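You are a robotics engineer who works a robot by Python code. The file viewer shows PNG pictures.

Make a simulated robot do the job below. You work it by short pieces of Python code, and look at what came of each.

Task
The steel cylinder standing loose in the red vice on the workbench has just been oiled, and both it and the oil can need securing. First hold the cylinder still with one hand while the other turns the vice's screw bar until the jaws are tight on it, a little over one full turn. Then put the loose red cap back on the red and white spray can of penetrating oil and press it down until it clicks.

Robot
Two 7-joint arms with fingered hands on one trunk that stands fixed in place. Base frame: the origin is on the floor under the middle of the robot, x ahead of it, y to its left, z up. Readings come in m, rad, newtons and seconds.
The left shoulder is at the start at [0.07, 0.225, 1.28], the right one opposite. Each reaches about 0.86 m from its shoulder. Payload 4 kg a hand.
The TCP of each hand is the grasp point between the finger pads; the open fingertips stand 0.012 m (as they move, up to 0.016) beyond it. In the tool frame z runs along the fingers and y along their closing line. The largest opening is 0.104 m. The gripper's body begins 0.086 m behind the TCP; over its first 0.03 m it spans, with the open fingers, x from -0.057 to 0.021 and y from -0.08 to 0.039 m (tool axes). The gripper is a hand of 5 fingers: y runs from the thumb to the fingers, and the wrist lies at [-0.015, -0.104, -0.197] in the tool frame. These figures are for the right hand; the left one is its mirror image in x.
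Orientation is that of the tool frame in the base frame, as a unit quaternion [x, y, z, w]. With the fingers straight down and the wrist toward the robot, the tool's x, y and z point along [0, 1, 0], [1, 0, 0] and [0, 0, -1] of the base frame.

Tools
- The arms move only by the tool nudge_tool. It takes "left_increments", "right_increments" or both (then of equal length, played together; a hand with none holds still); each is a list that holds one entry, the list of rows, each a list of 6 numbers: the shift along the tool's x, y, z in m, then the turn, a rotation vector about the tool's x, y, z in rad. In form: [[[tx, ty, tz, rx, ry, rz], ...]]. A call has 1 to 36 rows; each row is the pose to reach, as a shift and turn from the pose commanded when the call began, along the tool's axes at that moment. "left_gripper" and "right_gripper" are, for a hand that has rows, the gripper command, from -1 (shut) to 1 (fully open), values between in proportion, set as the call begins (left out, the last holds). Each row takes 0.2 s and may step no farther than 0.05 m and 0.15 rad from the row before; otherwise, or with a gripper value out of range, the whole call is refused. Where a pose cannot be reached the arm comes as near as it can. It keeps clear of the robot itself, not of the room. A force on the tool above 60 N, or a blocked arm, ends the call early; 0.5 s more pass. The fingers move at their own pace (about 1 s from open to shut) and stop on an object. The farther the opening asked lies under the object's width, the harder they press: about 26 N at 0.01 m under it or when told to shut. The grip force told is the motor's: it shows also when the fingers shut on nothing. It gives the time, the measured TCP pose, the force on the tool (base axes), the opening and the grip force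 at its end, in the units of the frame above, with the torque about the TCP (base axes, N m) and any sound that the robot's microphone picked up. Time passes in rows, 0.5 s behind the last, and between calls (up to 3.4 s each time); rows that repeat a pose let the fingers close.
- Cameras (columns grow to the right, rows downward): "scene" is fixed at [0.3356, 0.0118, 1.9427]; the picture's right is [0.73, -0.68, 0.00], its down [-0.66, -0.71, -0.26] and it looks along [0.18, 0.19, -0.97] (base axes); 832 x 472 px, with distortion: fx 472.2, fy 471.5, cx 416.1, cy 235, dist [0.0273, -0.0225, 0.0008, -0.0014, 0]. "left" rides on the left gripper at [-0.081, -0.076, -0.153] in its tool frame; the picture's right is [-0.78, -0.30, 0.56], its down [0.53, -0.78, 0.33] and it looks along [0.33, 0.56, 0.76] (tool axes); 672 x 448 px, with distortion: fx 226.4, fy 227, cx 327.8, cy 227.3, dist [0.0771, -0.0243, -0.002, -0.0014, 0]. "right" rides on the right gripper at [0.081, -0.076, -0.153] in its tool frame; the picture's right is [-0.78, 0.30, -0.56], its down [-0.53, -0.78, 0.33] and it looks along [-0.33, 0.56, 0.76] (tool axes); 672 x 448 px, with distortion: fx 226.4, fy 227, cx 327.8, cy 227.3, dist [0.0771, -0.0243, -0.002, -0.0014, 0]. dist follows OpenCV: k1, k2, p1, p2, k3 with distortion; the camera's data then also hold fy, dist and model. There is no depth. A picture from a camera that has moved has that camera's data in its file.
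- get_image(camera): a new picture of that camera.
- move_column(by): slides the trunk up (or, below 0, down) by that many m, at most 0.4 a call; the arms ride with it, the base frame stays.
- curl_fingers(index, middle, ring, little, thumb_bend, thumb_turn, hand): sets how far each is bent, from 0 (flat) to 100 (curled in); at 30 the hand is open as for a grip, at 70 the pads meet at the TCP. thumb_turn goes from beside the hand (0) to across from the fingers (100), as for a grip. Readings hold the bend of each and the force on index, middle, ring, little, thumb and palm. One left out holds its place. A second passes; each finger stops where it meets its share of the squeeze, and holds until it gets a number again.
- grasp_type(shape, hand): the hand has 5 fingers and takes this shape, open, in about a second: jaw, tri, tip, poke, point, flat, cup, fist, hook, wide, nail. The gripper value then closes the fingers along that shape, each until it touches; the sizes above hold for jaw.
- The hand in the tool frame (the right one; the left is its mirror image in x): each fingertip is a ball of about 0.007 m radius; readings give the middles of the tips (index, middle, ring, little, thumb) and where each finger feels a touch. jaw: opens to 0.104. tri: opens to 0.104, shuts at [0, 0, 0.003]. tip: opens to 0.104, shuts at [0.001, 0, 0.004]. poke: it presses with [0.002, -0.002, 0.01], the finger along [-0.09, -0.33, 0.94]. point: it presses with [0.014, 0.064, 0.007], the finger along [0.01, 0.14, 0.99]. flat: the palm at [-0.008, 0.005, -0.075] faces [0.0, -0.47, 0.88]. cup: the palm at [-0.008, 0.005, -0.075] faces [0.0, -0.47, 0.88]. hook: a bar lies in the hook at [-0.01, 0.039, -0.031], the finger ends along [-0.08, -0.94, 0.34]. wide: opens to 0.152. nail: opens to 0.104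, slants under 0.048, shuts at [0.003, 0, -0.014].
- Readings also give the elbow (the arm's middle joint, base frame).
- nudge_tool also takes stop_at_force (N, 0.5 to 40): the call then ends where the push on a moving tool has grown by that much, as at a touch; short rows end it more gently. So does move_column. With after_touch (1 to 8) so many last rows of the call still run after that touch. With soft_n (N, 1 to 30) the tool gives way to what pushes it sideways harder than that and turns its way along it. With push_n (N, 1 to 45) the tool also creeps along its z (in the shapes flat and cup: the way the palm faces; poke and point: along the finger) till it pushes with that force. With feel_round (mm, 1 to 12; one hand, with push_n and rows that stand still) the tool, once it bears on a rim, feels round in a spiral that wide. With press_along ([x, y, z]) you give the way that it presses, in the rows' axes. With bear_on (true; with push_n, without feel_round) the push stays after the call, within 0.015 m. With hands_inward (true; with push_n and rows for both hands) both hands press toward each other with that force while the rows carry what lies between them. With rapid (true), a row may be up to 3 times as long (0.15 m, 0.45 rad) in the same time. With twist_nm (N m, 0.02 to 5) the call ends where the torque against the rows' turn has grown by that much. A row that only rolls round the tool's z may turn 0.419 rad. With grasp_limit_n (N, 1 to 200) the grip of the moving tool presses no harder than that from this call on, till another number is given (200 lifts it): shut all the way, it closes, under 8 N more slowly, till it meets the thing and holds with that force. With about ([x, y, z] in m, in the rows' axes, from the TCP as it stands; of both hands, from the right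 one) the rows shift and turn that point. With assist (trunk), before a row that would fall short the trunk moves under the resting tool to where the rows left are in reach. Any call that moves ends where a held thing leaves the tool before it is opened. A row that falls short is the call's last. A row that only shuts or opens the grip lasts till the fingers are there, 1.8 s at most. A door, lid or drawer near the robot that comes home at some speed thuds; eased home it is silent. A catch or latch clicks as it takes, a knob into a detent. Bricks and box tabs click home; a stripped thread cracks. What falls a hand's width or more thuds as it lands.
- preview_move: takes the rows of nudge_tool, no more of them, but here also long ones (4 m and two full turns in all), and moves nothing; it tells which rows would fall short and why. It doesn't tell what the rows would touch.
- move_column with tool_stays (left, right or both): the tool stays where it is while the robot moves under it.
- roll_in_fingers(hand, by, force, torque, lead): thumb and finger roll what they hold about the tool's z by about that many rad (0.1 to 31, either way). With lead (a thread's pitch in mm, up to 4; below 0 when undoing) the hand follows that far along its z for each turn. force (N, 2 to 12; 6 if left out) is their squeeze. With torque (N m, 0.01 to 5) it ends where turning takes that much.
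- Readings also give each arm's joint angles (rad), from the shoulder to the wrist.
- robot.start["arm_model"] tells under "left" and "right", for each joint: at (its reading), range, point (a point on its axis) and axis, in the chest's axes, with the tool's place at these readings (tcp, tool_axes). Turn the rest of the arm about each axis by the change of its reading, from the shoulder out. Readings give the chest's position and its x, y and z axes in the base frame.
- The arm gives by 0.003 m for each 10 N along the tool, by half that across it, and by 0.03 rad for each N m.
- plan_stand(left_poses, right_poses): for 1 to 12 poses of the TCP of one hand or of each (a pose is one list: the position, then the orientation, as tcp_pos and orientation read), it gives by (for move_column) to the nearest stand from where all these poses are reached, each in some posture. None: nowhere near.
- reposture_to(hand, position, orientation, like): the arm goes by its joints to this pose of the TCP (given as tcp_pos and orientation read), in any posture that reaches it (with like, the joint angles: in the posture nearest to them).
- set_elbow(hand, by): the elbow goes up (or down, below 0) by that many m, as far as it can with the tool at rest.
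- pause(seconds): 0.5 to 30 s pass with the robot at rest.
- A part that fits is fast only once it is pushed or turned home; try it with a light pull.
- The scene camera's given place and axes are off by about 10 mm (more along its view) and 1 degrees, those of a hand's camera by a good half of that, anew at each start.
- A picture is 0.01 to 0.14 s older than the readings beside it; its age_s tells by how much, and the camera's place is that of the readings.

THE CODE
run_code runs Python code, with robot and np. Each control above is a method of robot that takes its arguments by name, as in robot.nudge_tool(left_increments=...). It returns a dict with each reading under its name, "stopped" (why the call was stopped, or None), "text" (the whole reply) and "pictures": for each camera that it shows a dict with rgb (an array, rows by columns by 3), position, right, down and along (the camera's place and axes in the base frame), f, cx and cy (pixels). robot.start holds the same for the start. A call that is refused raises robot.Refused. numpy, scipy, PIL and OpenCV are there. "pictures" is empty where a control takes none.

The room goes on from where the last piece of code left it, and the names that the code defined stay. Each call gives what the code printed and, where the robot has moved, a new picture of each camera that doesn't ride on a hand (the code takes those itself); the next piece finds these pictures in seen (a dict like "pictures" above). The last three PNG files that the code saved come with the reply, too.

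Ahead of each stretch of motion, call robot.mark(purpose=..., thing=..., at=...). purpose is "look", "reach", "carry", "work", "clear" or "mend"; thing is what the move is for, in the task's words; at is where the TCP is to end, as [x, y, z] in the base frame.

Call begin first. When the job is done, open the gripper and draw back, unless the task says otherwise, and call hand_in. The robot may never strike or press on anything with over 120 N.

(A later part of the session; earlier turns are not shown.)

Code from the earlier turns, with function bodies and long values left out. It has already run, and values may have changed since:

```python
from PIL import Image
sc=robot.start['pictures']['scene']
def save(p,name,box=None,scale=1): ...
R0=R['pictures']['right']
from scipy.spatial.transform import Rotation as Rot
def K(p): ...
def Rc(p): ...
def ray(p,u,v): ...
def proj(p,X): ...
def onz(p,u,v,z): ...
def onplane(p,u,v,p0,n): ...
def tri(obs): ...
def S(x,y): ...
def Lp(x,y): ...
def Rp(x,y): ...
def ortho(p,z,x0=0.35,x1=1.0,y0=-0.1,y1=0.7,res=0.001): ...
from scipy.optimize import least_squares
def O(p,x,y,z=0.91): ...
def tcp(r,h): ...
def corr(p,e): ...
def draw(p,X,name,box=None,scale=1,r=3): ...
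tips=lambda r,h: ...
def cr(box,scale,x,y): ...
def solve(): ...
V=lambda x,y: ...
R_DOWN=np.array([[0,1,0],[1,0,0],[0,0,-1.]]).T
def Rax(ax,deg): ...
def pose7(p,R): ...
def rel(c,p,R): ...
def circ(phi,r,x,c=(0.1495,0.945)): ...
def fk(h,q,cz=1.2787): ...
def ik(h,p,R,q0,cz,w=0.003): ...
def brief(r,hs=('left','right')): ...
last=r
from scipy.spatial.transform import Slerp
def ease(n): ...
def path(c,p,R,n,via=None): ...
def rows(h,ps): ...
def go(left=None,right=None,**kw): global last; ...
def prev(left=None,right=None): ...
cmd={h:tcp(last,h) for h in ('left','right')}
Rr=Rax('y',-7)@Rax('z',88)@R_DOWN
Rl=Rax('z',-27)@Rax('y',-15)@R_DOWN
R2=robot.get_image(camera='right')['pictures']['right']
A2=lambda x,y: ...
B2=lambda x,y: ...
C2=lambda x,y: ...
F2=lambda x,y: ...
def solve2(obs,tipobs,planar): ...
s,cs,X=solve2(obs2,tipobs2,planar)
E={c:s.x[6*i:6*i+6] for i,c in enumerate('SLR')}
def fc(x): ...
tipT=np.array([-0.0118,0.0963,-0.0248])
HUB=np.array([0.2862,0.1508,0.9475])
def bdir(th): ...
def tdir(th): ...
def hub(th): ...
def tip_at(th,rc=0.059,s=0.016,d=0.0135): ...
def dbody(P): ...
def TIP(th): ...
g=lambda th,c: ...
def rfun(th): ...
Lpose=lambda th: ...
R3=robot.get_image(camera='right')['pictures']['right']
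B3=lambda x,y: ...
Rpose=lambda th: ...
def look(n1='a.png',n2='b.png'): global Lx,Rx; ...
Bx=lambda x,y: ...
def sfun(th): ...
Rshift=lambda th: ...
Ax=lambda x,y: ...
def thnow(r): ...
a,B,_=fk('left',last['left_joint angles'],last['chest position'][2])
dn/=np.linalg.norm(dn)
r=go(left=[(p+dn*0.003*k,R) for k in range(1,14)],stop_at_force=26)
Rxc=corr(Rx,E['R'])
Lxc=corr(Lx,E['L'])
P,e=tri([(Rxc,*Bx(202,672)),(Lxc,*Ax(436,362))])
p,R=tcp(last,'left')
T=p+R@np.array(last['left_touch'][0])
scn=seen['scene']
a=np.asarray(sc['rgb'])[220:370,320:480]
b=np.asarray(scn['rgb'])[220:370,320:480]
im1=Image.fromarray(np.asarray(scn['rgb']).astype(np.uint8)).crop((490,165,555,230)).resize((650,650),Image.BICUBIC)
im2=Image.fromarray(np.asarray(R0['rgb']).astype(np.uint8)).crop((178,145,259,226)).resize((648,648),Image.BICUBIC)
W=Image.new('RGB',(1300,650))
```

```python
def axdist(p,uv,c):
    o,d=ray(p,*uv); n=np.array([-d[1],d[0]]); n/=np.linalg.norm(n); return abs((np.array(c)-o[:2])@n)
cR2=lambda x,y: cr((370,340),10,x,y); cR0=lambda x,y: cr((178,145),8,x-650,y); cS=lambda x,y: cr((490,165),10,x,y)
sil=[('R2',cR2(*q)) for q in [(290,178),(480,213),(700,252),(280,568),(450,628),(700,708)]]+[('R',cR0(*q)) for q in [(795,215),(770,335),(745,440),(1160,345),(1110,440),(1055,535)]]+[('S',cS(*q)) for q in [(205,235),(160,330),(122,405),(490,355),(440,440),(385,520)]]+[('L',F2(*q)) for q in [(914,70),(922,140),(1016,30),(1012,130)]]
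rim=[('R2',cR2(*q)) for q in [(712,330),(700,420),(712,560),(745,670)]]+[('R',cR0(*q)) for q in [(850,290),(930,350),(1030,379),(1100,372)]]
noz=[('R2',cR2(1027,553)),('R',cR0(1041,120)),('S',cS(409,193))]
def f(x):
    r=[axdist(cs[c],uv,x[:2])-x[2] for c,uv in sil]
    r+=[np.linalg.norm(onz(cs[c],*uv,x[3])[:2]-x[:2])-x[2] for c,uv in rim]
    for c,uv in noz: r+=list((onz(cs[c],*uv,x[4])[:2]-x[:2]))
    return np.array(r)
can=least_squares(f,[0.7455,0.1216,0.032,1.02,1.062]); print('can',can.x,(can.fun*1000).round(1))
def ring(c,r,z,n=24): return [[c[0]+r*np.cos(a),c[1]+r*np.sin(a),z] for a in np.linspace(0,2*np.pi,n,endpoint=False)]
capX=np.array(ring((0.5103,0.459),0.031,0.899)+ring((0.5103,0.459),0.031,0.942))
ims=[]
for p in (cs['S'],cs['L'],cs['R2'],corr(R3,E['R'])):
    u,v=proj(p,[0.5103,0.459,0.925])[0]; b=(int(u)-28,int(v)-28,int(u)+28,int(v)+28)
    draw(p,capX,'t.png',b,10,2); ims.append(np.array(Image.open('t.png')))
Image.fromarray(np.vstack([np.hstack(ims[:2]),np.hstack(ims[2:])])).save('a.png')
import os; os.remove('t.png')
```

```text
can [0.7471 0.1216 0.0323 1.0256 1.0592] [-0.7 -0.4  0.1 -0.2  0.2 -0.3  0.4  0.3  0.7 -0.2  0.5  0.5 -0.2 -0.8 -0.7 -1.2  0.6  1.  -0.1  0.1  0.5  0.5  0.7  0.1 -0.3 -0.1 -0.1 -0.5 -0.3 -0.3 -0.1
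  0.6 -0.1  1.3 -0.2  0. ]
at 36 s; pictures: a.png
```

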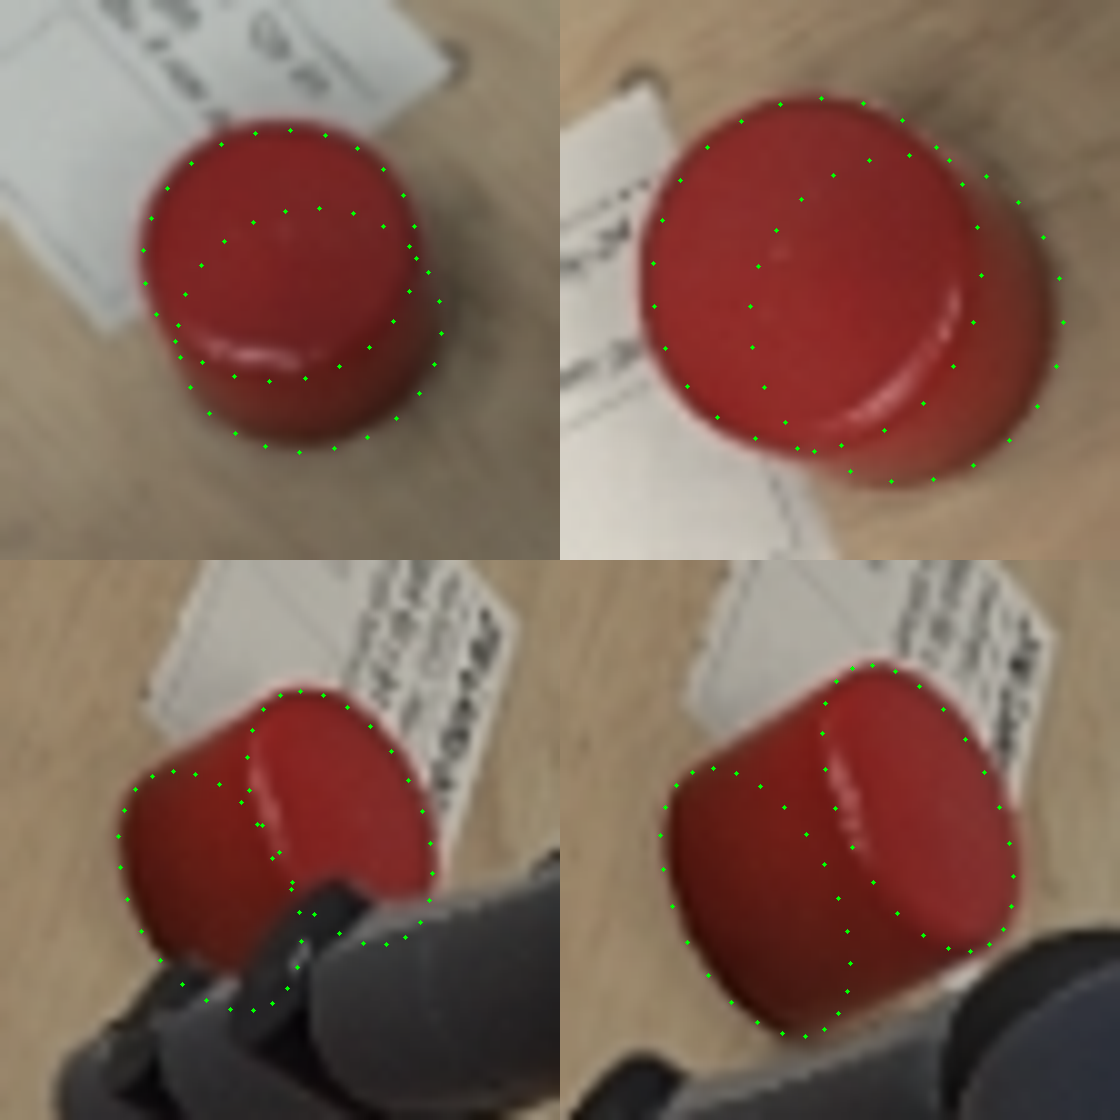

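```python
p,R=tcp(last,'left')
# commanded pose = measured pose less the elastic give under the remaining load
cmd['left']=(p+np.array([0.001,-0.001,-0.007]),Rot.from_rotvec([0.02,0.022,0]).as_matrix()@R)
t1=np.array([0.308,0.094,0.995]); t2=np.array([0.235,0.15,1.025])
p1=t1-Rl@tipT; p2=t2-Rl@tipT
la=[(cmd['left'][0]+(p1-cmd['left'][0])*s_,Slerp([0,1],Rot.from_matrix([cmd['left'][1],Rl]))(s_).as_matrix()) for s_ in (0.15,0.4,0.7,1.0)]
la+=[(p1+(p2-p1)*s_+np.array([0,-0.008,0.006])*np.sin(np.pi*s_),Rl) for s_ in (0.2,0.48,0.76,0.93,1.0)]
pr=cmd['right'][0]
ra=[(pr,Rr)]*3+[(pr+np.array([0,0,0.075])*s_,Rr) for s_ in (0.08,0.27,0.52,0.76,0.93,1.0)]
prev(left=la,right=ra)
robot.mark(purpose='clear',thing="vice's screw bar and steel cylinder",at=list(map(float,p2)))
r=go(left=la,right=ra,right_gripper=0.7); brief(r); print(r['left_fingertips'][0],p2)
look()
```

```text
every row is in reach
left fingertips at the last pose, as now bent (base frame): [[0.242, 0.143, 1.058], [0.15, 0.219, 1.032], [0.154, 0.233, 1.037], [0.158, 0.244, 1.041], [0.112, 0.227, 0.962]]
right fingertips at the last pose, as now bent (base frame): [[0.392, 0.183, 1.101], [0.409, 0.182, 1.103], [0.414, 0.144, 1.174], [0.425, 0.142, 1.18], [0.396, 0.114, 1.103]]
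stopped: None t 40.2
left pos [0.1643, 0.2004, 0.9782] q [0.85, 0.514, 0.064, 0.103] F [0.4, 0.2, 0.2] T [0.01, 0.02, -0.01] w 0.1433 gf 0.0
   bend [0.0, 100.0, 100.0, 100.0, 30.0, 97.0] ff [0.0, 0.1, 0.0, 0.1, 0.0, 0.1] joints [-0.787, 1.21, -0.812, 2.325, 1.925, 0.719, -1.461] elbow [-0.016, 0.5278, 1.3254]
right pos [0.3975, 0.1504, 1.1052] q [0.026, 0.998, -0.002, 0.063] F [-0.2, 0.2, 1.0] T [0.01, 0.0, -0.01] w 0.089 gf 0.0
   bend [36.0, 36.0, 95.0, 96.0, 35.0, 98.0] ff [0.0, 0.0, 0.1, 0.1, 0.1, 0.0] joints [1.41, 0.155, -1.801, 1.787, -2.07, 0.749, -2.882] elbow [0.3954, -0.2581, 1.3736]
{"left joints allow a turn about the tool's z of": [0.873, -2.618], "right joints allow a turn about the tool's z of": [2.094, 0.0]}
[-0.0123, 0.0955, -0.0243] [0.1632 0.1998 0.9761]
at 40 s; pictures: scene, a.png, b.png
```

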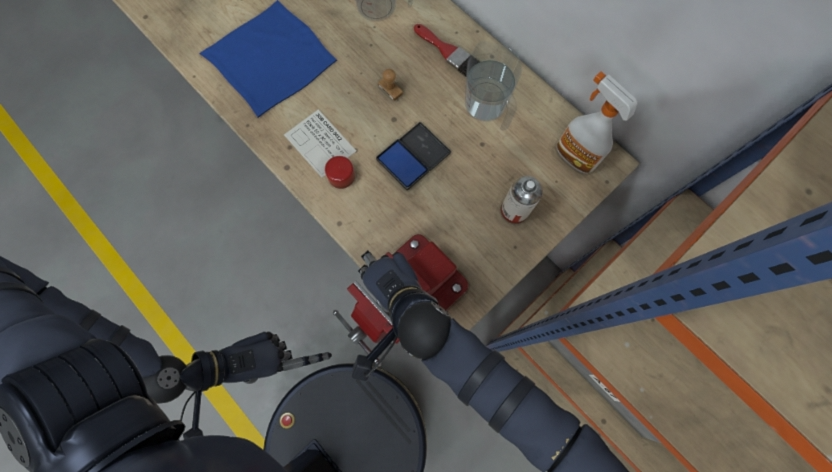

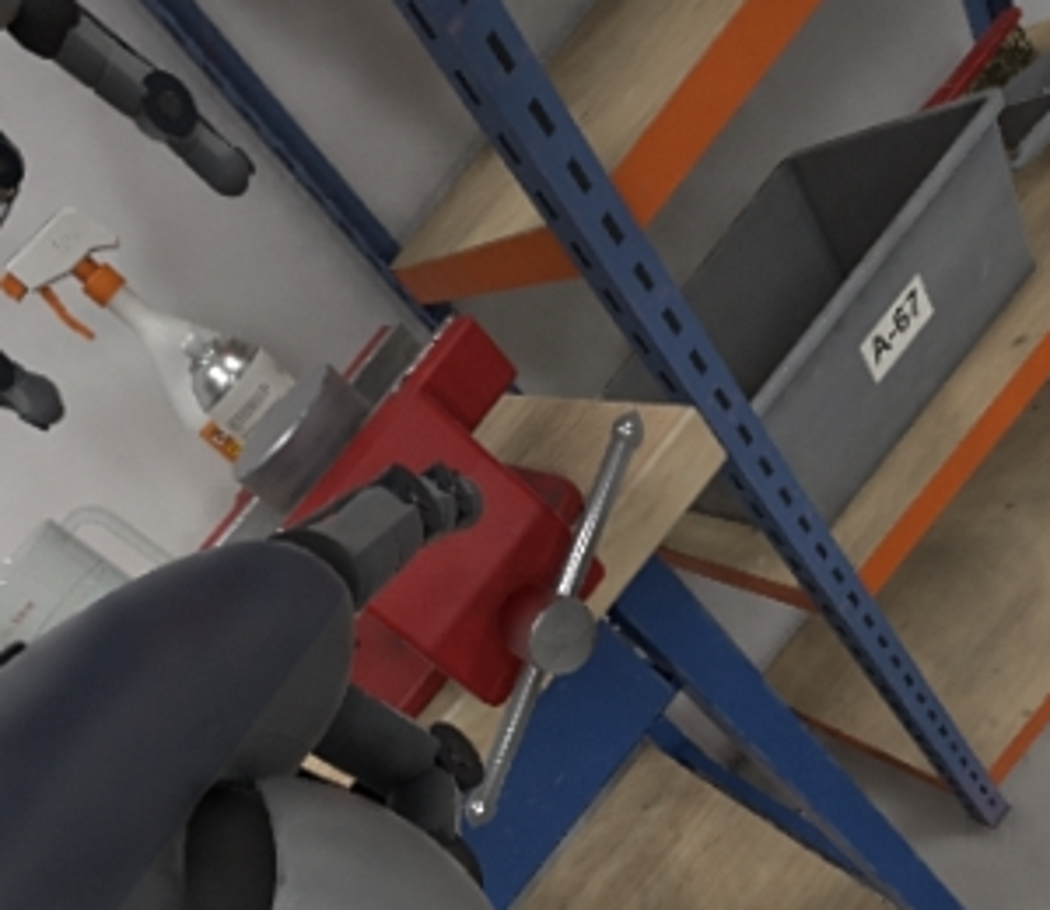

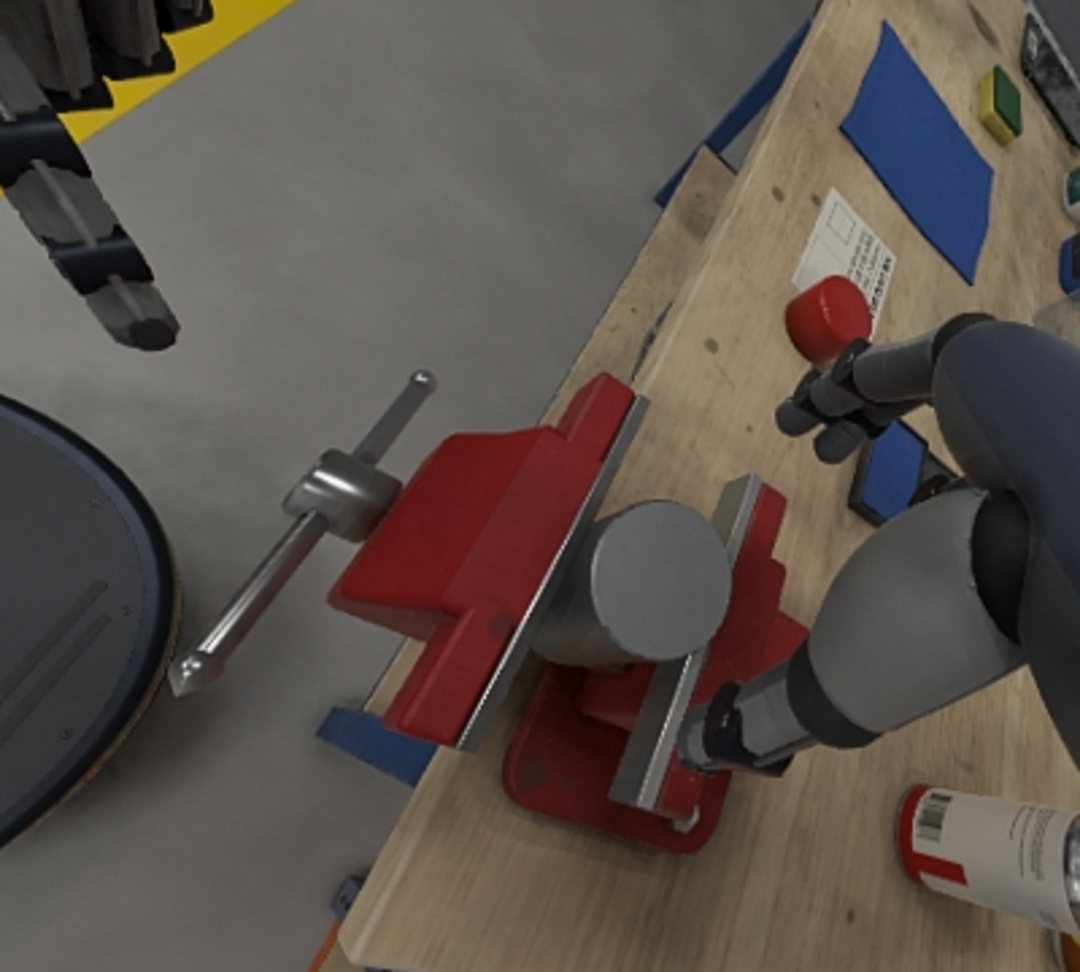

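```python
Rxc=corr(Rx,E['R']);Lxc=corr(Lx,E['L'])
P,e=tri([(Rxc,*Bx(199,667)),(Lxc,*Ax(627,431))]); print(P,e,np.degrees(np.arctan2(-(P[1]-HUB[1]),P[2]-HUB[2])))
cmd={h:tcp(last,h) for h in ('left','right')}
CAP=np.array([0.5103,0.460]); CAN=can.x[:2].copy()
for yaw in (0,-10,-25):
    Rc_=Rax('z',yaw)@R_DOWN
    la=path(cmd['left'],[*CAP,0.99],Rc_,16,via=[[0.18,0.36,1.03],[0.46,0.46,1.07]])
    print(yaw); prev(left=la+[(np.array([*CAP,0.933]),Rc_),(np.array([*CAP,1.05]),Rc_),(np.array([*CAN,1.13]),Rc_),(np.array([*CAN,1.04]),Rc_)])
Rp_=Rax('z',40)@R_DOWN
ra=path(cmd['right'],[0.41,-0.06,1.15],Rp_,16); prev(right=ra)
```

```text
[0.2946 0.0812 0.973 ] [0.0003, 0.0003] 69.84595062444961
0
left hand would fall short: row 15, 16, 17, 18, 19, 20 (row 15: joint 1 at its end (1 is at the shoulder); short by 0.014 m and 0.017 rad; another posture of the arm reaches the last pose; with assist the robot looks for a place from which the rows are in reach)
left fingertips at the last pose, as now bent (base frame): [[0.843, 0.114, 1.064], [0.74, 0.135, 1.097], [0.738, 0.15, 1.103], [0.738, 0.161, 1.107], [0.687, 0.125, 1.038]]
-10
left hand would fall short: row 15, 16, 17, 18, 19, 20 (row 15: joint 1 at its end (1 is at the shoulder); short by 0.016 m and 0.017 rad; another posture of the arm reaches the last pose; with assist the robot looks for a place from which the rows are in reach)
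left fingertips at the last pose, as now bent (base frame): [[0.839, 0.097, 1.064], [0.742, 0.136, 1.097], [0.742, 0.151, 1.103], [0.744, 0.162, 1.107], [0.688, 0.135, 1.038]]
-25
every row is in reach
left fingertips at the last pose, as now bent (base frame): [[0.829, 0.074, 1.064], [0.745, 0.137, 1.097], [0.749, 0.152, 1.103], [0.754, 0.162, 1.107], [0.692, 0.15, 1.038]]
every row is in reach
right fingertips at the last pose, as now bent (base frame): [[0.443, -0.021, 1.146], [0.455, -0.035, 1.146], [0.421, -0.085, 1.206], [0.428, -0.095, 1.212], [0.37, -0.095, 1.147]]
at 40 s; pictures: scene
```

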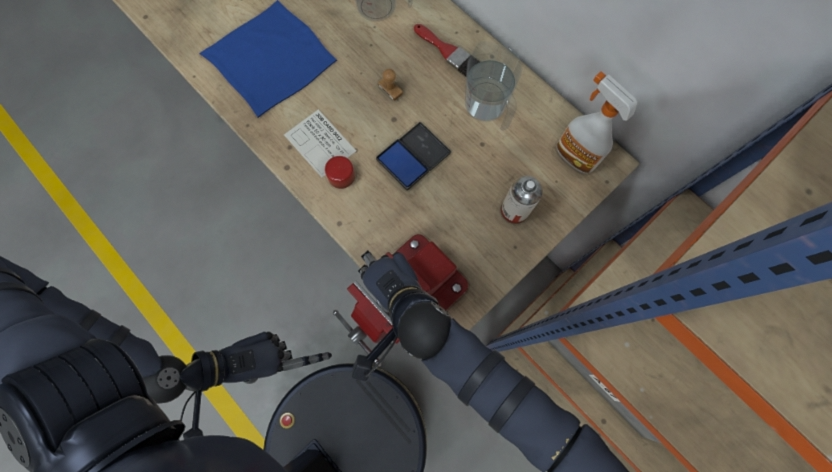

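```python
cz=last['chest position'][2]
q0=np.array(last['left_joint angles'])
Rcap=Rax('z',-10)@R_DOWN
qn=np.array([-0.15,0.913,0.41,2.131,0.929,-1.429,0.216])
ppre=np.array([0.505,0.46,1.01])
q1,e=ik('left',ppre,Rcap,qn,cz); print(q1,e,fk('left',q1,cz)[2][3])
hp=np.array([[-0.008,0.058,0.003],[0,-0.06,0.002],[-0.012,0.096,-0.025],[-0.081,-0.076,-0.153],[0.04,0.03,-0.04]])
for s_ in np.linspace(0,1,11):
    a,B,P=fk('left',q0+(q1-q0)*s_,cz); H=a+hp@B.T
    print(round(s_,1),'tcp',a,'idx',H[0],'thumb',H[1],'flatidx',H[2],'cam',H[3],'elb',P[3])
q=q1
for pp in ([*CAP,0.933],[*CAP,1.05],[0.63,0.3,1.12],[*CAN,1.12],[*CAN,1.05]):
    q,e=ik('left',np.array(pp),Rcap,q,cz); print(pp,q,round(e,4),fk('left',q,cz)[2][3])
```

```text
[ 0.0277  0.7788  0.0842  1.5597  0.9446 -1.0246 -0.2837] 5.855450621260821e-05 [0.0962 0.4579 1.197 ]
0.0 tcp [0.1632 0.2007 0.9797] idx [0.21   0.1672 0.9906] thumb [0.112  0.2276 0.9634] flatidx [0.2348 0.1495 1.0269] cam [0.0275 0.1796 1.1097] elb [-0.0126  0.5285  1.3286]
0.1 tcp [0.2144 0.1915 0.9776] idx [0.2573 0.1558 0.9955] thumb [0.1672 0.2204 0.9544] flatidx [0.2771 0.1391 1.0352] cam [0.0654 0.1887 1.094 ] elb [-0.0108  0.5231  1.3124]
0.2 tcp [0.2614 0.1904 0.9762] idx [0.3004 0.1524 0.998 ] thumb [0.2181 0.2218 0.949 ] flatidx [0.3162 0.1357 1.0395] cam [0.1052 0.2021 1.082 ] elb [-0.0067  0.5173  1.2963]
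0.3 tcp [0.3058 0.1986 0.9745] idx [0.3416 0.1583 0.9975] thumb [0.2655 0.2326 0.9458] flatidx [0.3549 0.1407 1.0394] cam [0.1468 0.2194 1.0746] elb [-0.0005  0.5112  1.2804]
0.4 tcp [0.3486 0.2166 0.9728] idx [0.3828 0.1745 0.9948] thumb [0.3096 0.2528 0.9449] flatidx [0.3952 0.1552 1.0362] cam [0.1897 0.2398 1.0726] elb [0.0079 0.5046 1.2651]
0.5 tcp [0.3895 0.2443 0.9724] idx [0.4242 0.2012 0.9917] thumb [0.3499 0.2817 0.9471] flatidx [0.4375 0.18   1.0319] cam [0.2328 0.2626 1.0765] elb [0.0183 0.4977 1.2506]
0.6 tcp [0.4273 0.2807 0.9746] idx [0.4645 0.2381 0.9901] thumb [0.3852 0.3177 0.9531] flatidx [0.4804 0.2154 1.0285] cam [0.2749 0.2871 1.0863] elb [0.0306 0.4904 1.2371]
0.7 tcp [0.4597 0.3237 0.9802] idx [0.5011 0.2837 0.9912] thumb [0.4135 0.358  0.9631] flatidx [0.5213 0.2607 1.0274] cam [0.3149 0.3126 1.1012] elb [0.0447 0.4828 1.2248]
0.8 tcp [0.4844 0.3704 0.9888] idx [0.531  0.3354 0.9952] thumb [0.4332 0.3993 0.9765] flatidx [0.5565 0.3141 1.0289] cam [0.352  0.3388 1.12  ] elb [0.0605 0.4748 1.2139]
0.9 tcp [0.4997 0.4172 0.9992] idx [0.5514 0.3896 1.001 ] thumb [0.4438 0.4379 0.992 ] flatidx [0.5828 0.3724 1.0321] cam [0.3858 0.3657 1.1412] elb [0.0777 0.4665 1.2046]
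1.0 tcp [0.505 0.46  1.01 ] idx [0.5607 0.442  1.007 ] thumb [0.4459 0.4704 1.008 ] flatidx [0.5974 0.4315 1.035 ] cam [0.4161 0.3934 1.163 ] elb [0.0962 0.4579 1.197 ]
[np.float64(0.5103), np.float64(0.46), 0.933] [ 0.0739  0.6909 -0.0002  1.3391  0.9471 -0.8615 -0.4277] 0.0 [0.1085 0.4352 1.1779]
[np.float64(0.5103), np.float64(0.46), 1.05] [ 0.0516  0.8923  0.0374  1.6211  1.0049 -1.046  -0.1824] 0.0 [0.1004 0.4823 1.2248]
[0.63, 0.3, 1.12] [ 0.6434  0.6501 -0.4244  1.5482  0.7149 -1.2723  0.1628] 0.0001 [0.2449 0.4181 1.2268]
[np.float64(0.7470917009303076), np.float64(0.12155079822034502), 1.12] [ 1.0646  0.1944 -0.7746  0.9138  0.576  -1.1024  0.3004] 0.0001 [0.3623 0.2749 1.2842]
[np.float64(0.7470917009303076), np.float64(0.12155079822034502), 1.05] [ 1.0399  0.176  -0.9094  0.7591  0.6393 -0.903   0.3148] 0.0001 [0.3586 0.2672 1.2747]
at 40 s; pictures: none, as the robot has not moved
```

```python
from math import comb
def bez(c,p,R,n,via,Rvia):
    ps=path(c,p,R,n,via); s=ease(n)
    V_=[np.zeros(3)]+[Rot.from_matrix(Q@c[1].T).as_rotvec() for Q in Rvia+[R]]; k=len(V_)-1
    return [(ps[i][0],Rot.from_rotvec(sum(comb(k,j)*s[i]**j*(1-s[i])**(k-j)*V_[j] for j in range(k+1))).as_matrix()@c[1]) for i in range(n)]
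tail=lambda Rc_:[(np.array([*CAP,0.933]),Rc_),(np.array([*CAP,1.05]),Rc_),(np.array([*CAN,1.13]),Rc_),(np.array([*CAN,1.04]),Rc_)]
res={}
for via in ([[0.18,0.36,1.0],[0.42,0.47,1.03]],[[0.2,0.40,0.96],[0.40,0.49,1.02]],[[0.16,0.45,1.0],[0.40,0.52,1.05]]):
  for yaw,pit in ((-27,15),(-45,15),(-45,30),(-30,35),(-65,20),(-60,40)):
    Rv=Rax('z',yaw)@Rax('y',-pit)@R_DOWN
    la=bez(cmd['left'],[*CAP,0.99],Rax('z',0)@R_DOWN,18,via,[Rv,Rv])
    t=robot.preview_move(left_increments=rows('left',la+tail(R_DOWN)))['text'].split('\n')[0]
    print(via[0],yaw,pit,t[:130])
```

```text
[0.18, 0.36, 1.0] -27 15 left hand would fall short: row 16, 17, 18, 19, 20, 21, 22 (row 16: joint 1 at its end (1 is at the shoulder); short by 0.015 m an
[0.18, 0.36, 1.0] -45 15 left hand would fall short: row 16, 17, 18, 19, 20, 21, 22 (row 16: joint 1 at its end (1 is at the shoulder); short by 0.016 m an
[0.18, 0.36, 1.0] -45 30 every row is in reach
[0.18, 0.36, 1.0] -30 35 every row is in reach
[0.18, 0.36, 1.0] -65 20 left hand would fall short: row 16, 21, 22 (row 16: joint 7 at its end (1 is at the shoulder); short by 0.009 m and 0.052 rad; ano
[0.18, 0.36, 1.0] -60 40 every row is in reach
[0.2, 0.4, 0.96] -27 15 left hand would fall short: row 16, 17, 18, 19, 20, 21, 22 (row 16: joint 1 at its end (1 is at the shoulder); short by 0.022 m an
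[0.2, 0.4, 0.96] -45 15 every row is in reach
[0.2, 0.4, 0.96] -45 30 every row is in reach
[0.2, 0.4, 0.96] -30 35 every row is in reach
[0.2, 0.4, 0.96] -65 20 every row is in reach
[0.2, 0.4, 0.96] -60 40 every row is in reach
[0.16, 0.45, 1.0] -27 15 every row is in reach
[0.16, 0.45, 1.0] -45 15 left hand would fall short: row 21, 22 (row 21: joint 5, 7 at its end (1 is at the shoulder); short by 0.259 m and 0.017 rad; anot
[0.16, 0.45, 1.0] -45 30 every row is in reach
[0.16, 0.45, 1.0] -30 35 every row is in reach
[0.16, 0.45, 1.0] -65 20 left hand would fall short: row 21, 22 (row 21: joint 5, 7 at its end (1 is at the shoulder); short by 0.259 m and 0.017 rad; anot
[0.16, 0.45, 1.0] -60 40 every row is in reach
at 40 s; pictures: scene
```

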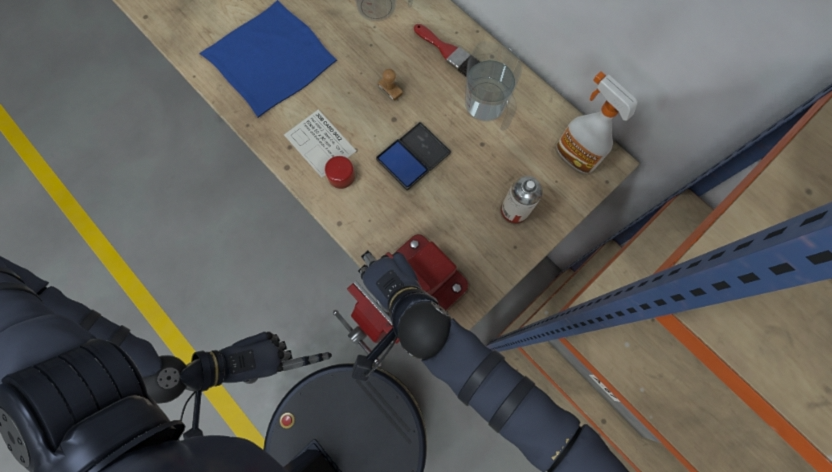

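```python
Rv=Rax('z',-36)@Rax('y',-33)@R_DOWN
la=bez(cmd['left'],[*CAP,0.985],Rcap,18,[[0.19,0.39,0.99],[0.43,0.475,1.05]],[Rv,Rv])
ra=path(cmd['right'],[0.41,-0.06,1.15],Rp_,18)
t=prev(left=la+tail(Rcap))
if t.startswith('every'):
    robot.mark(purpose='reach',thing='red cap',at=[float(CAP[0]),float(CAP[1]),0.985])
    robot.grasp_type(shape='tri',hand='left')
    r=go(left=la,right=ra); brief(r); print(r['left_fingertips'])
    L4=robot.get_image(camera='left')['pictures']['left']; R4=robot.get_image(camera='right')['pictures']['right']; r4=r
    capX=np.array(ring(CAP,0.0315,0.899)+ring(CAP,0.0315,0.943))
    draw(corr(L4,E['L']),capX,'a.png',(240,150,480,390),4,2); save(L4,'b.png',None,2); save(R4,'c.png',None,2)
```

```text
every row is in reach
left fingertips at the last pose, as now bent (base frame): [[0.839, 0.097, 1.064], [0.742, 0.136, 1.097], [0.742, 0.151, 1.103], [0.744, 0.162, 1.107], [0.688, 0.135, 1.038]]
stopped: None t 47.4
left pos [0.508, 0.4631, 0.9827] q [0.766, 0.643, 0.002, 0.002] F [0.3, 0.0, 0.5] T [-0.04, 0.0, -0.01] w 0.1021 gf 0.0
   bend [30.0, 30.0, 95.0, 96.0, 30.0, 97.0] ff [0.1, 0.1, 0.0, 0.0, 0.0, 0.0] joints [1.656, 1.143, -2.581, 1.485, 0.168, -0.038, 1.625] elbow [0.2187, 0.5236, 1.4242]
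right pos [0.4107, -0.0605, 1.1501] q [0.42, 0.907, 0.003, -0.002] F [-0.9, -0.1, 0.1] T [0.01, -0.02, -0.01] w 0.089 gf 0.0
   bend [36.0, 36.0, 95.0, 96.0, 35.0, 98.0] ff [0.0, 0.0, 0.0, 0.0, 0.2, 0.0] joints [1.356, 0.803, -1.658, 2.313, -2.367, 1.079, -2.164] elbow [0.3085, -0.4477, 1.3763]
{"left joints allow a turn about the tool's z of": [0.0, -3.316], "right joints allow a turn about the tool's z of": [5.585, -0.524]}
[[-0.0098, 0.059, 0.0029], [0.0072, 0.059, 0.0041], [0.0258, -0.0068, -0.0541], [0.0359, -0.0077, -0.062], [0.0, -0.0598, 0.0024]]
at 47 s; pictures: scene, a.png, b.png, c.png
```

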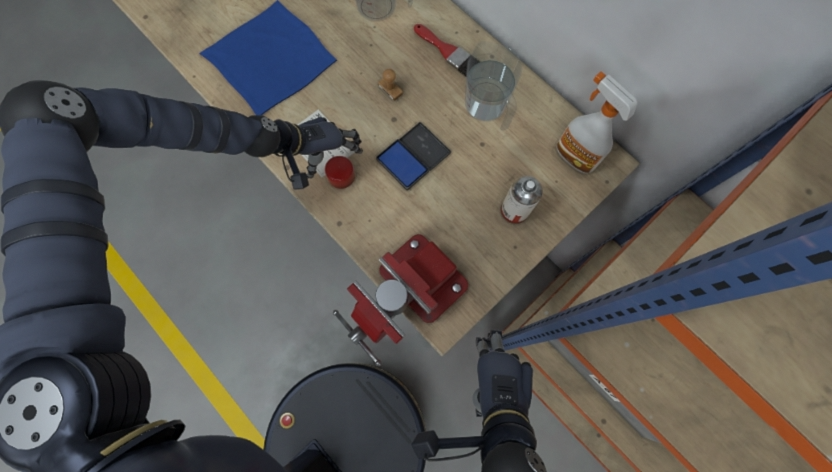

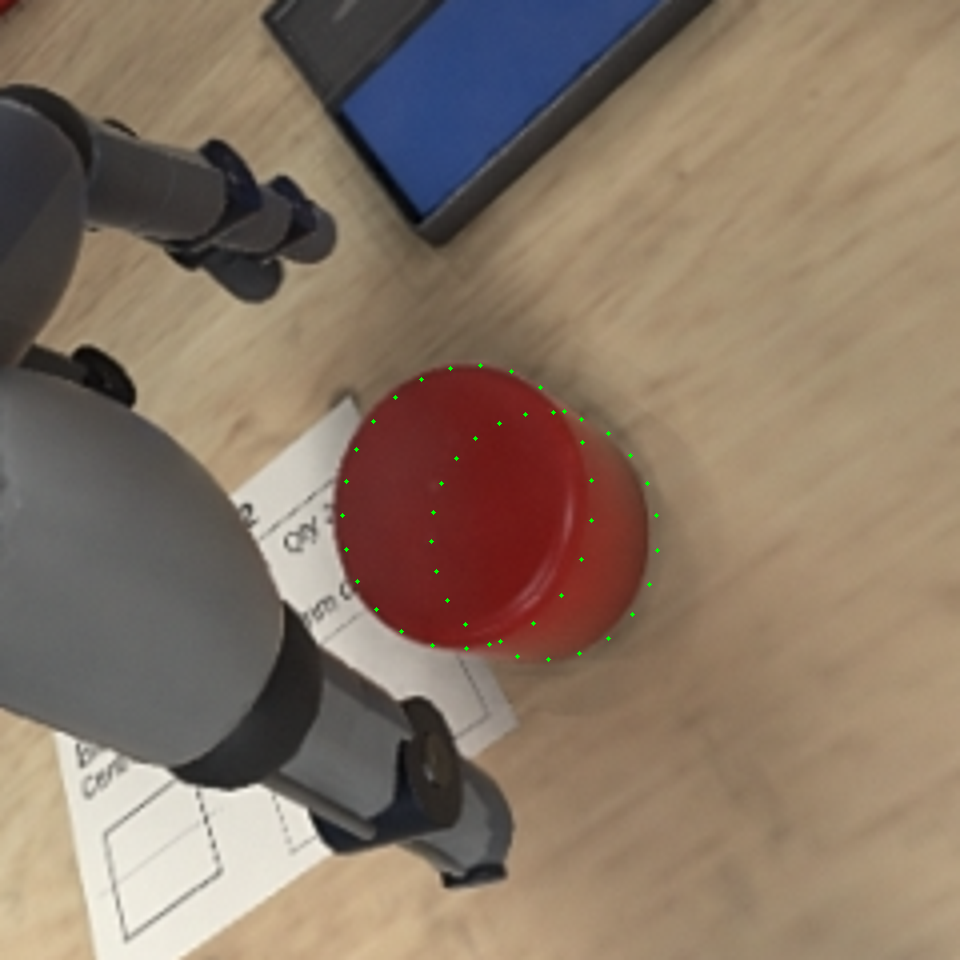

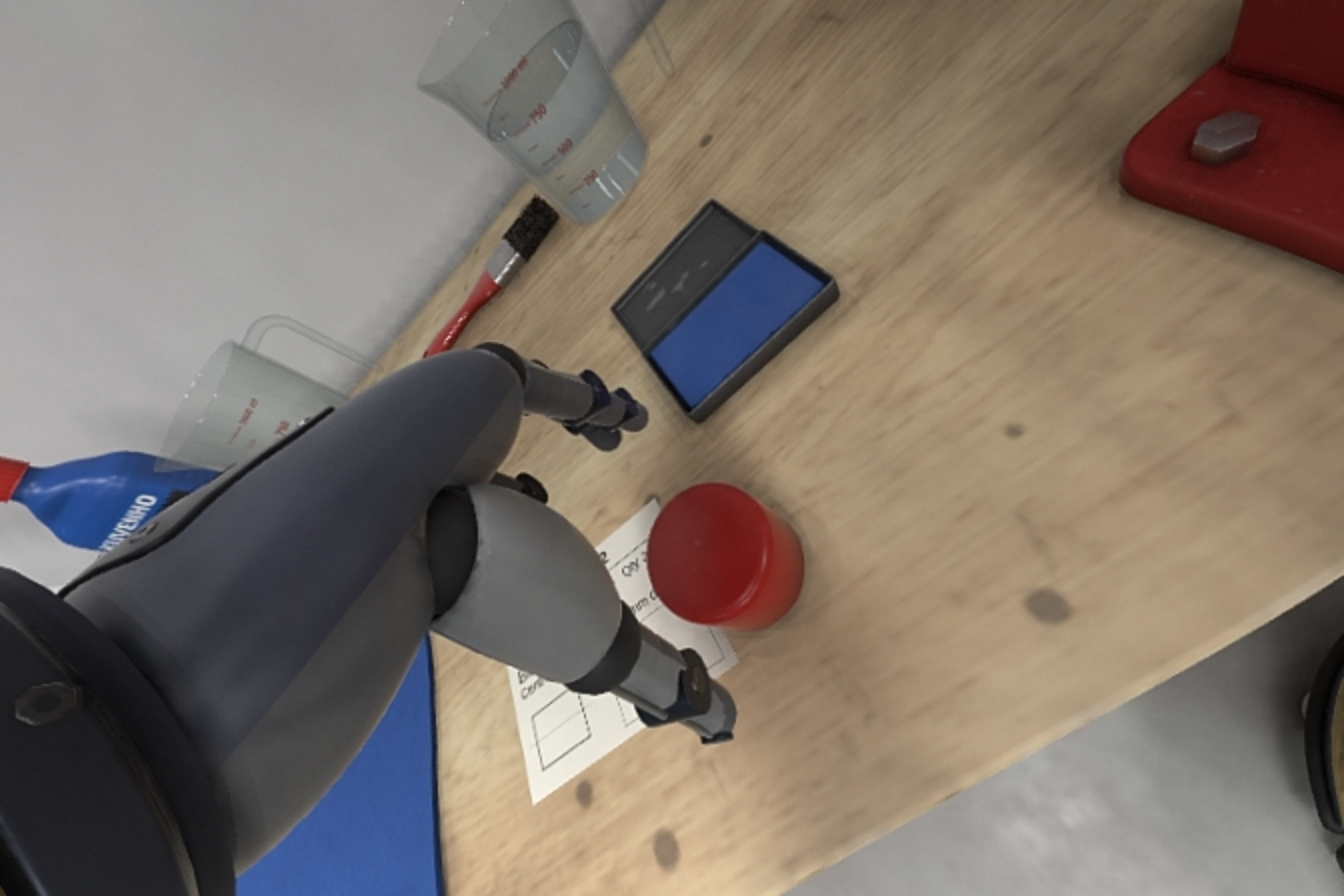

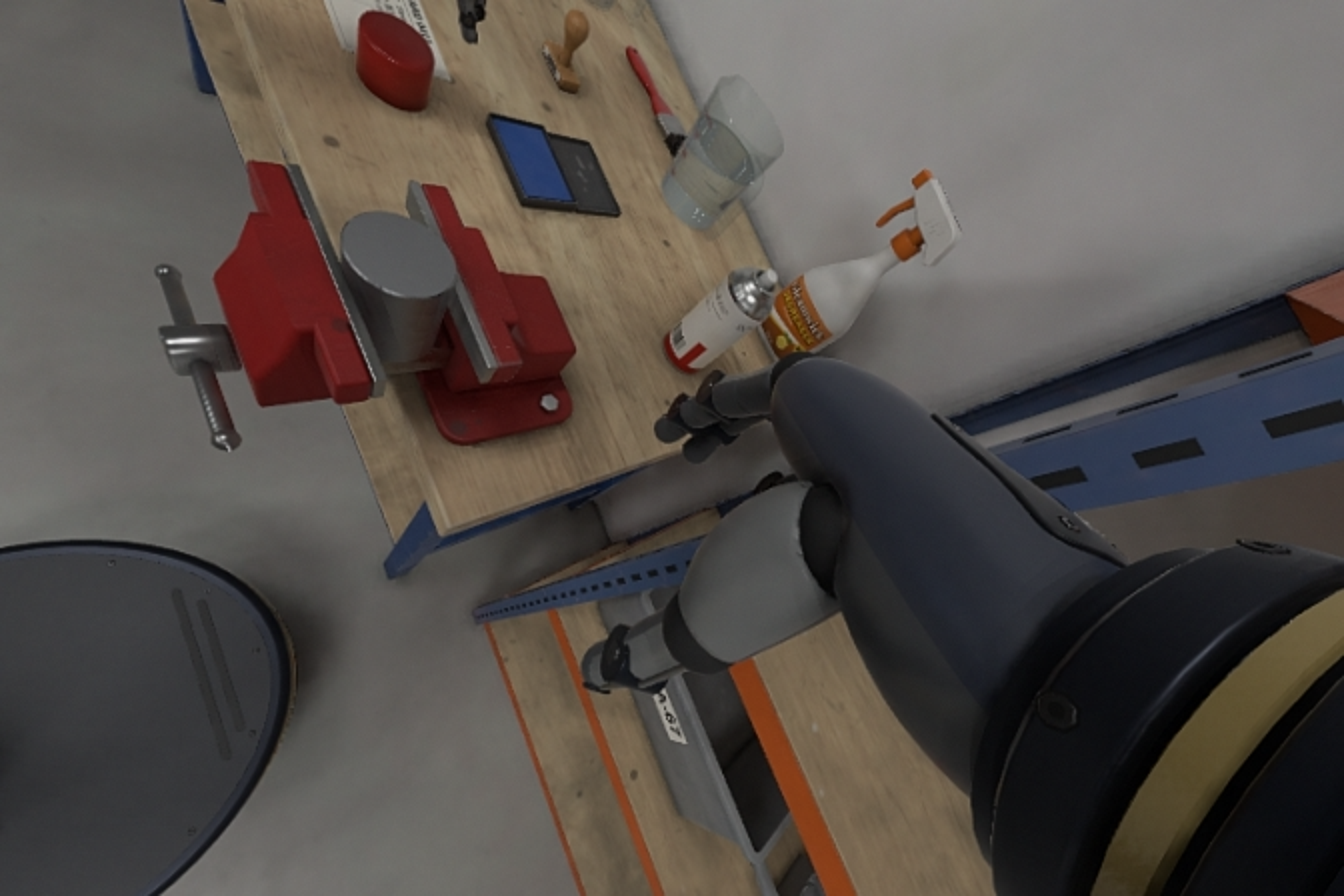

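```python
cmd={h:tcp(last,h) for h in ('left','right')}
CAP=np.array([0.5105,0.4605])
pgc=np.array([*CAP,0.934])+Rcap@np.array([0.0007,0,0])
la=path(cmd['left'],pgc,Rcap,4)
lb=path((pgc,Rcap),[*CAN,1.115],Rcap,14,via=[[*CAP,1.08],[0.62,0.30,1.15]])
prev(left=la+lb+[(np.array([*CAN,1.05]),Rcap)])
q=np.array(last['left_joint angles'])
for pp in (pgc,[*CAP,1.05],[0.63,0.3,1.12],[*CAN,1.12],[*CAN,1.05]):
    q,e=ik('left',np.array(pp),Rcap,q,cz); print(np.array(pp),q,round(e,4),fk('left',q,cz)[2][3])
```

```text
every row is in reach
left fingertips at the last pose, as now bent (base frame): [[0.804, 0.101, 1.048], [0.806, 0.118, 1.047], [0.744, 0.146, 1.106], [0.745, 0.157, 1.113], [0.688, 0.131, 1.049]]
[0.5106 0.4612 0.934 ] [ 1.2973  1.1167 -2.2394  1.3389  0.3779 -0.0245  1.3313] 0.0009 [0.2193 0.5146 1.3753]
[0.5105 0.4605 1.05  ] [ 1.153   1.3854 -1.6589  1.6201  1.3268 -0.4371  0.1934] 0.0003 [0.1425 0.5455 1.3959]
[0.63 0.3  1.12] [ 1.2401  0.9662 -1.4411  1.548   1.0615 -0.8452  0.553 ] 0.0 [0.2634 0.4851 1.3664]
[0.7471 0.1216 1.12  ] [ 1.2945  0.315  -1.3768  0.9136  0.9912 -0.9118  0.5255] 0.0001 [0.3786 0.3085 1.3465]
[0.7471 0.1216 1.05  ] [ 1.1774  0.2412 -1.3296  0.7589  0.9275 -0.7906  0.465 ] 0.0001 [0.3719 0.2849 1.3099]
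at 47 s; pictures: scene
```

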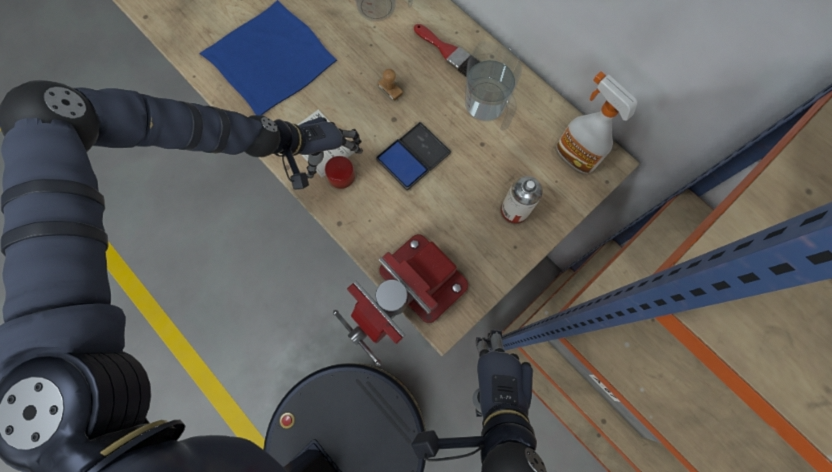

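```python
robot.mark(purpose='reach',thing='red cap',at=list(map(float,pgc)))
r=go(left=path(cmd['left'],pgc,Rcap,5),left_gripper=0.7); brief(r,['left'])
p,R=tcp(r,'left'); print('err',p-pgc,Rot.from_matrix(R@Rcap.T).as_rotvec())
if not r['stopped'] and np.linalg.norm(p-pgc)<0.004:
    r=go(left=[cmd['left']]*2,left_gripper=-1,grasp_limit_n=22); brief(r,['left']); print(r['left_fingertips'])
r5=r; L5=robot.get_image(camera='left')['pictures']['left']; R5=robot.get_image(camera='right')['pictures']['right']
capX=np.array(ring(CAP,0.0315,0.899)+ring(CAP,0.0315,0.943))
draw(corr(L5,E['L']),capX,'a.png',(220,150,460,390),4,2); draw(corr(R5,E['R']),capX,'b.png',(150,0,270,80),8,2)
```

```text
stopped: None t 48.8
left pos [0.5125, 0.4603, 0.9342] q [0.766, 0.642, 0.002, 0.002] F [-0.2, 1.3, -0.2] T [-0.01, 0.0, 0.0] w 0.0866 gf 0.0
   bend [36.0, 36.0, 95.0, 96.0, 38.0, 98.0] ff [0.1, 0.0, 0.0, 0.0, 0.1, 0.0] joints [1.316, 1.115, -2.262, 1.346, 0.12, -0.024, 1.595] elbow [0.2197, 0.516, 1.376]
{"left joints allow a turn about the tool's z of": [1.396, -2.967]}
err [ 0.0019 -0.0009  0.0002] [-0.0005 -0.0056 -0.0012]
stopped: None t 50.5
left pos [0.5124, 0.4605, 0.9344] q [0.766, 0.643, 0.002, 0.002] F [-0.1, 0.0, 0.0] T [0.0, -0.03, -0.01] w 0.0565 gf 22.5
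   bend [46.0, 47.0, 98.0, 99.0, 50.0, 100.0] ff [9.4, 9.4, 0.0, 0.0, 19.2, 0.0] joints [1.316, 1.115, -2.26, 1.346, 0.12, -0.024, 1.595] elbow [0.221, 0.5142, 1.3775]
{'left_mean force': [0.02, -0.03, 0.04], 'left_touch': [[-0.0089, 0.0337, 0.0036], [0.0062, 0.0325, 0.0041], None, None, [-0.0001, -0.0316, 0.003]], 'right_mean force': [-0.09, -0.26, 0.13], "left joints allow a turn about the tool's z of": [1.396, -2.967]}
[[-0.0086, 0.0381, 0.0042], [0.0092, 0.0367, 0.0045], [0.0253, -0.0062, -0.0591], [0.0361, -0.0083, -0.0661], [-0.0004, -0.0351, 0.003]]
at 50 s; pictures: scene, a.png, b.png
```

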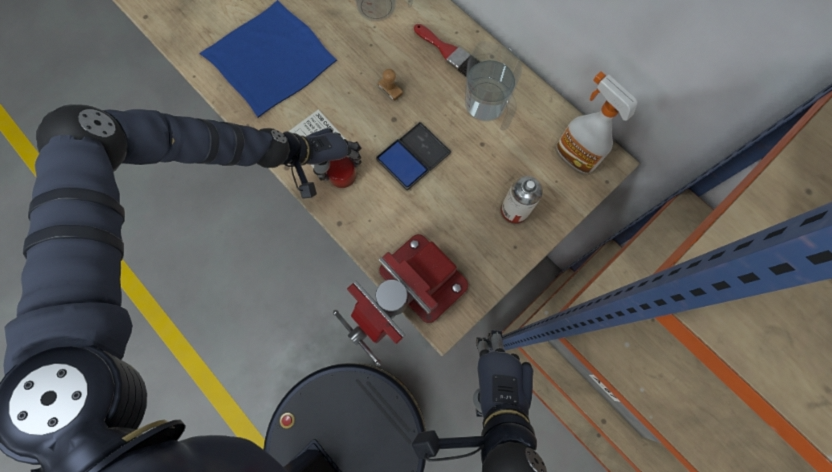

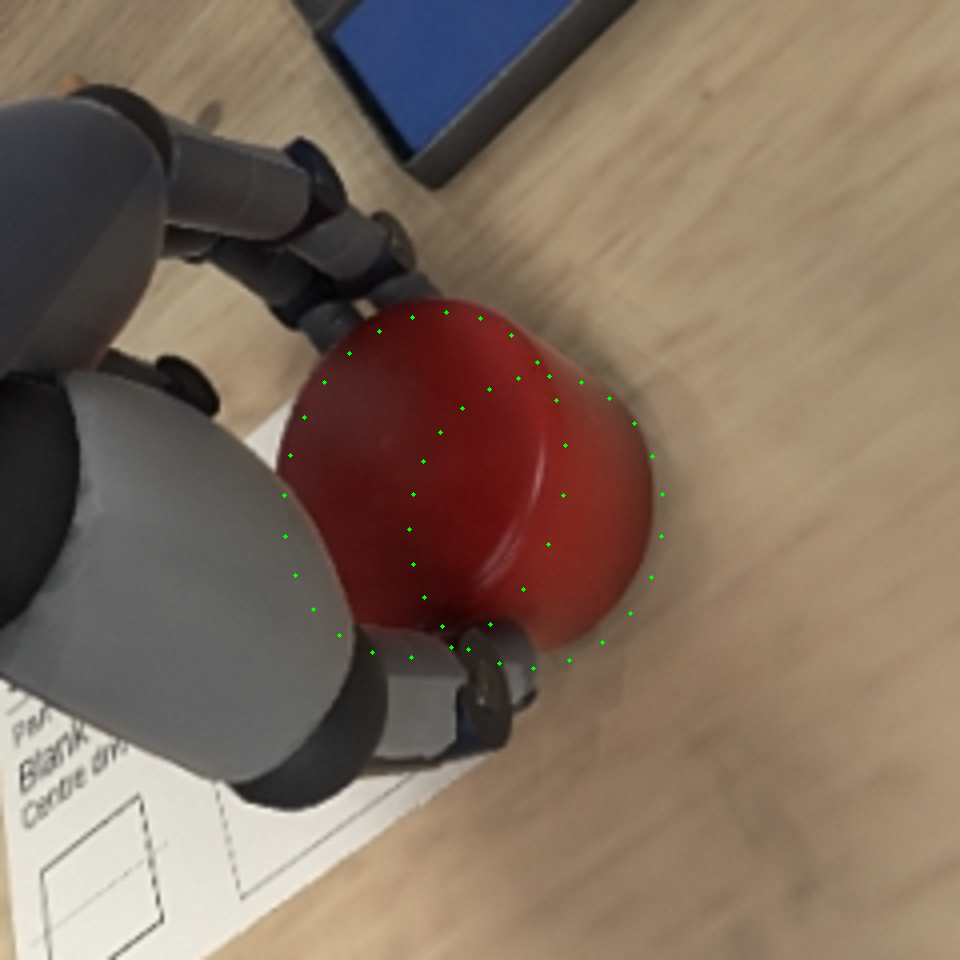

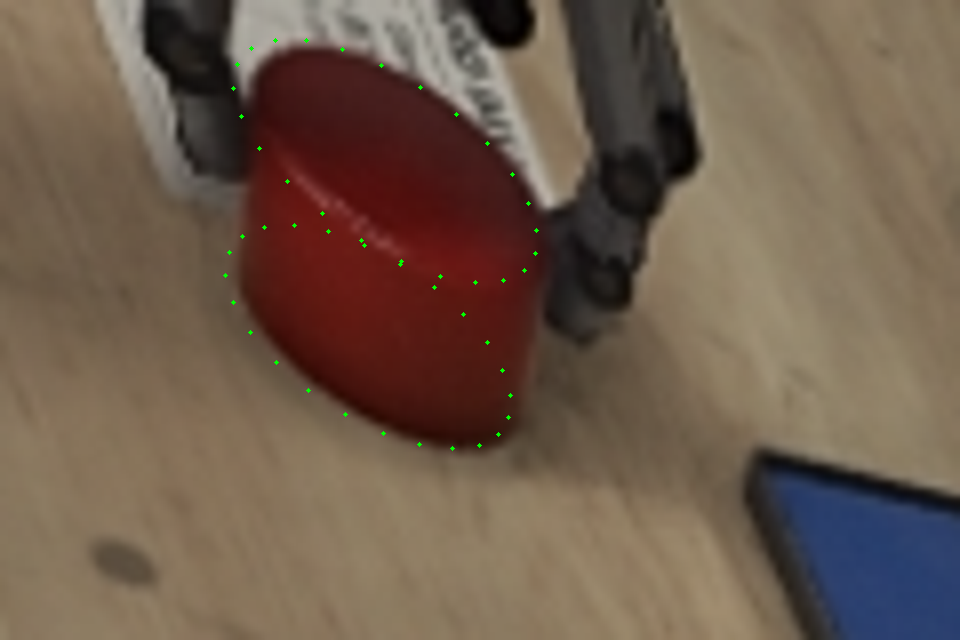

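```python
p5,R5m=tcp(r5,'left'); cmd['left']=(p5,R5m)
Rcarry=R5m.copy()
capT=np.array([-0.0005,0.001,0.0345])  # middle of the cap's lower rim in the tool frame
ph=np.array([*CAN,1.076])-Rcarry@capT
lb=path(cmd['left'],ph,Rcarry,17,via=[[p5[0],p5[1],1.08],[0.64,0.28,1.16]])
robot.mark(purpose='carry',thing='red cap',at=list(map(float,ph)))
r=go(left=lb); brief(r,['left']); r6=r
p,R=tcp(r,'left'); print('err',p-ph,Rot.from_matrix(R@Rcarry.T).as_rotvec())
L6=robot.get_image(camera='left')['pictures']['left']; R6=robot.get_image(camera='right')['pictures']['right']
def capring(r):
    p,R=tcp(r,'left'); A=R@Rcarry.T; c=p+R@capT
    return np.array([c+A@np.array([0.0325*np.cos(a),0.0325*np.sin(a),h]) for h in (0,0.043) for a in np.linspace(0,2*np.pi,24,endpoint=False)])
canX=np.array(ring(CAN,0.0323,0.902)+ring(CAN,0.0323,1.0256)+ring(CAN,0.007,1.0592,8))
draw(corr(L6,E['L']),np.r_[capring(r),canX],'a.png',(270,190,490,370),5,2)
draw(corr(R6,E['R']),np.r_[capring(r),canX],'b.png',(325,85,445,195),9,2)
```

```text
stopped: stopped in row 6 (left hand): the held thing left the tool; the commanded pose is now the measured one t 52.4
left pos [0.5295, 0.4359, 1.0229] q [0.765, 0.643, -0.001, 0.001] F [-0.9, -0.1, -0.2] T [0.01, 0.02, 0.0] w 0.0139 gf 0.0
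   bend [63.0, 63.0, 95.0, 96.0, 66.0, 100.0] ff [0.0, 0.0, 0.0, 0.0, 0.0, 0.0] joints [1.751, 1.143, -2.541, 1.564, 1.038, -0.159, 0.77] elbow [0.2186, 0.5187, 1.4412]
{"left joints allow a turn about the tool's z of": [0.0, -3.142], 'heard': 'thud', 'stopped in row 6 (left hand)': 'the held thing left the tool; the commanded pose is now the measured one'}
err [-0.2165  0.3137 -0.0876] [-0.0023  0.0059  0.0013]
at 53 s; pictures: scene, a.png, b.png
```

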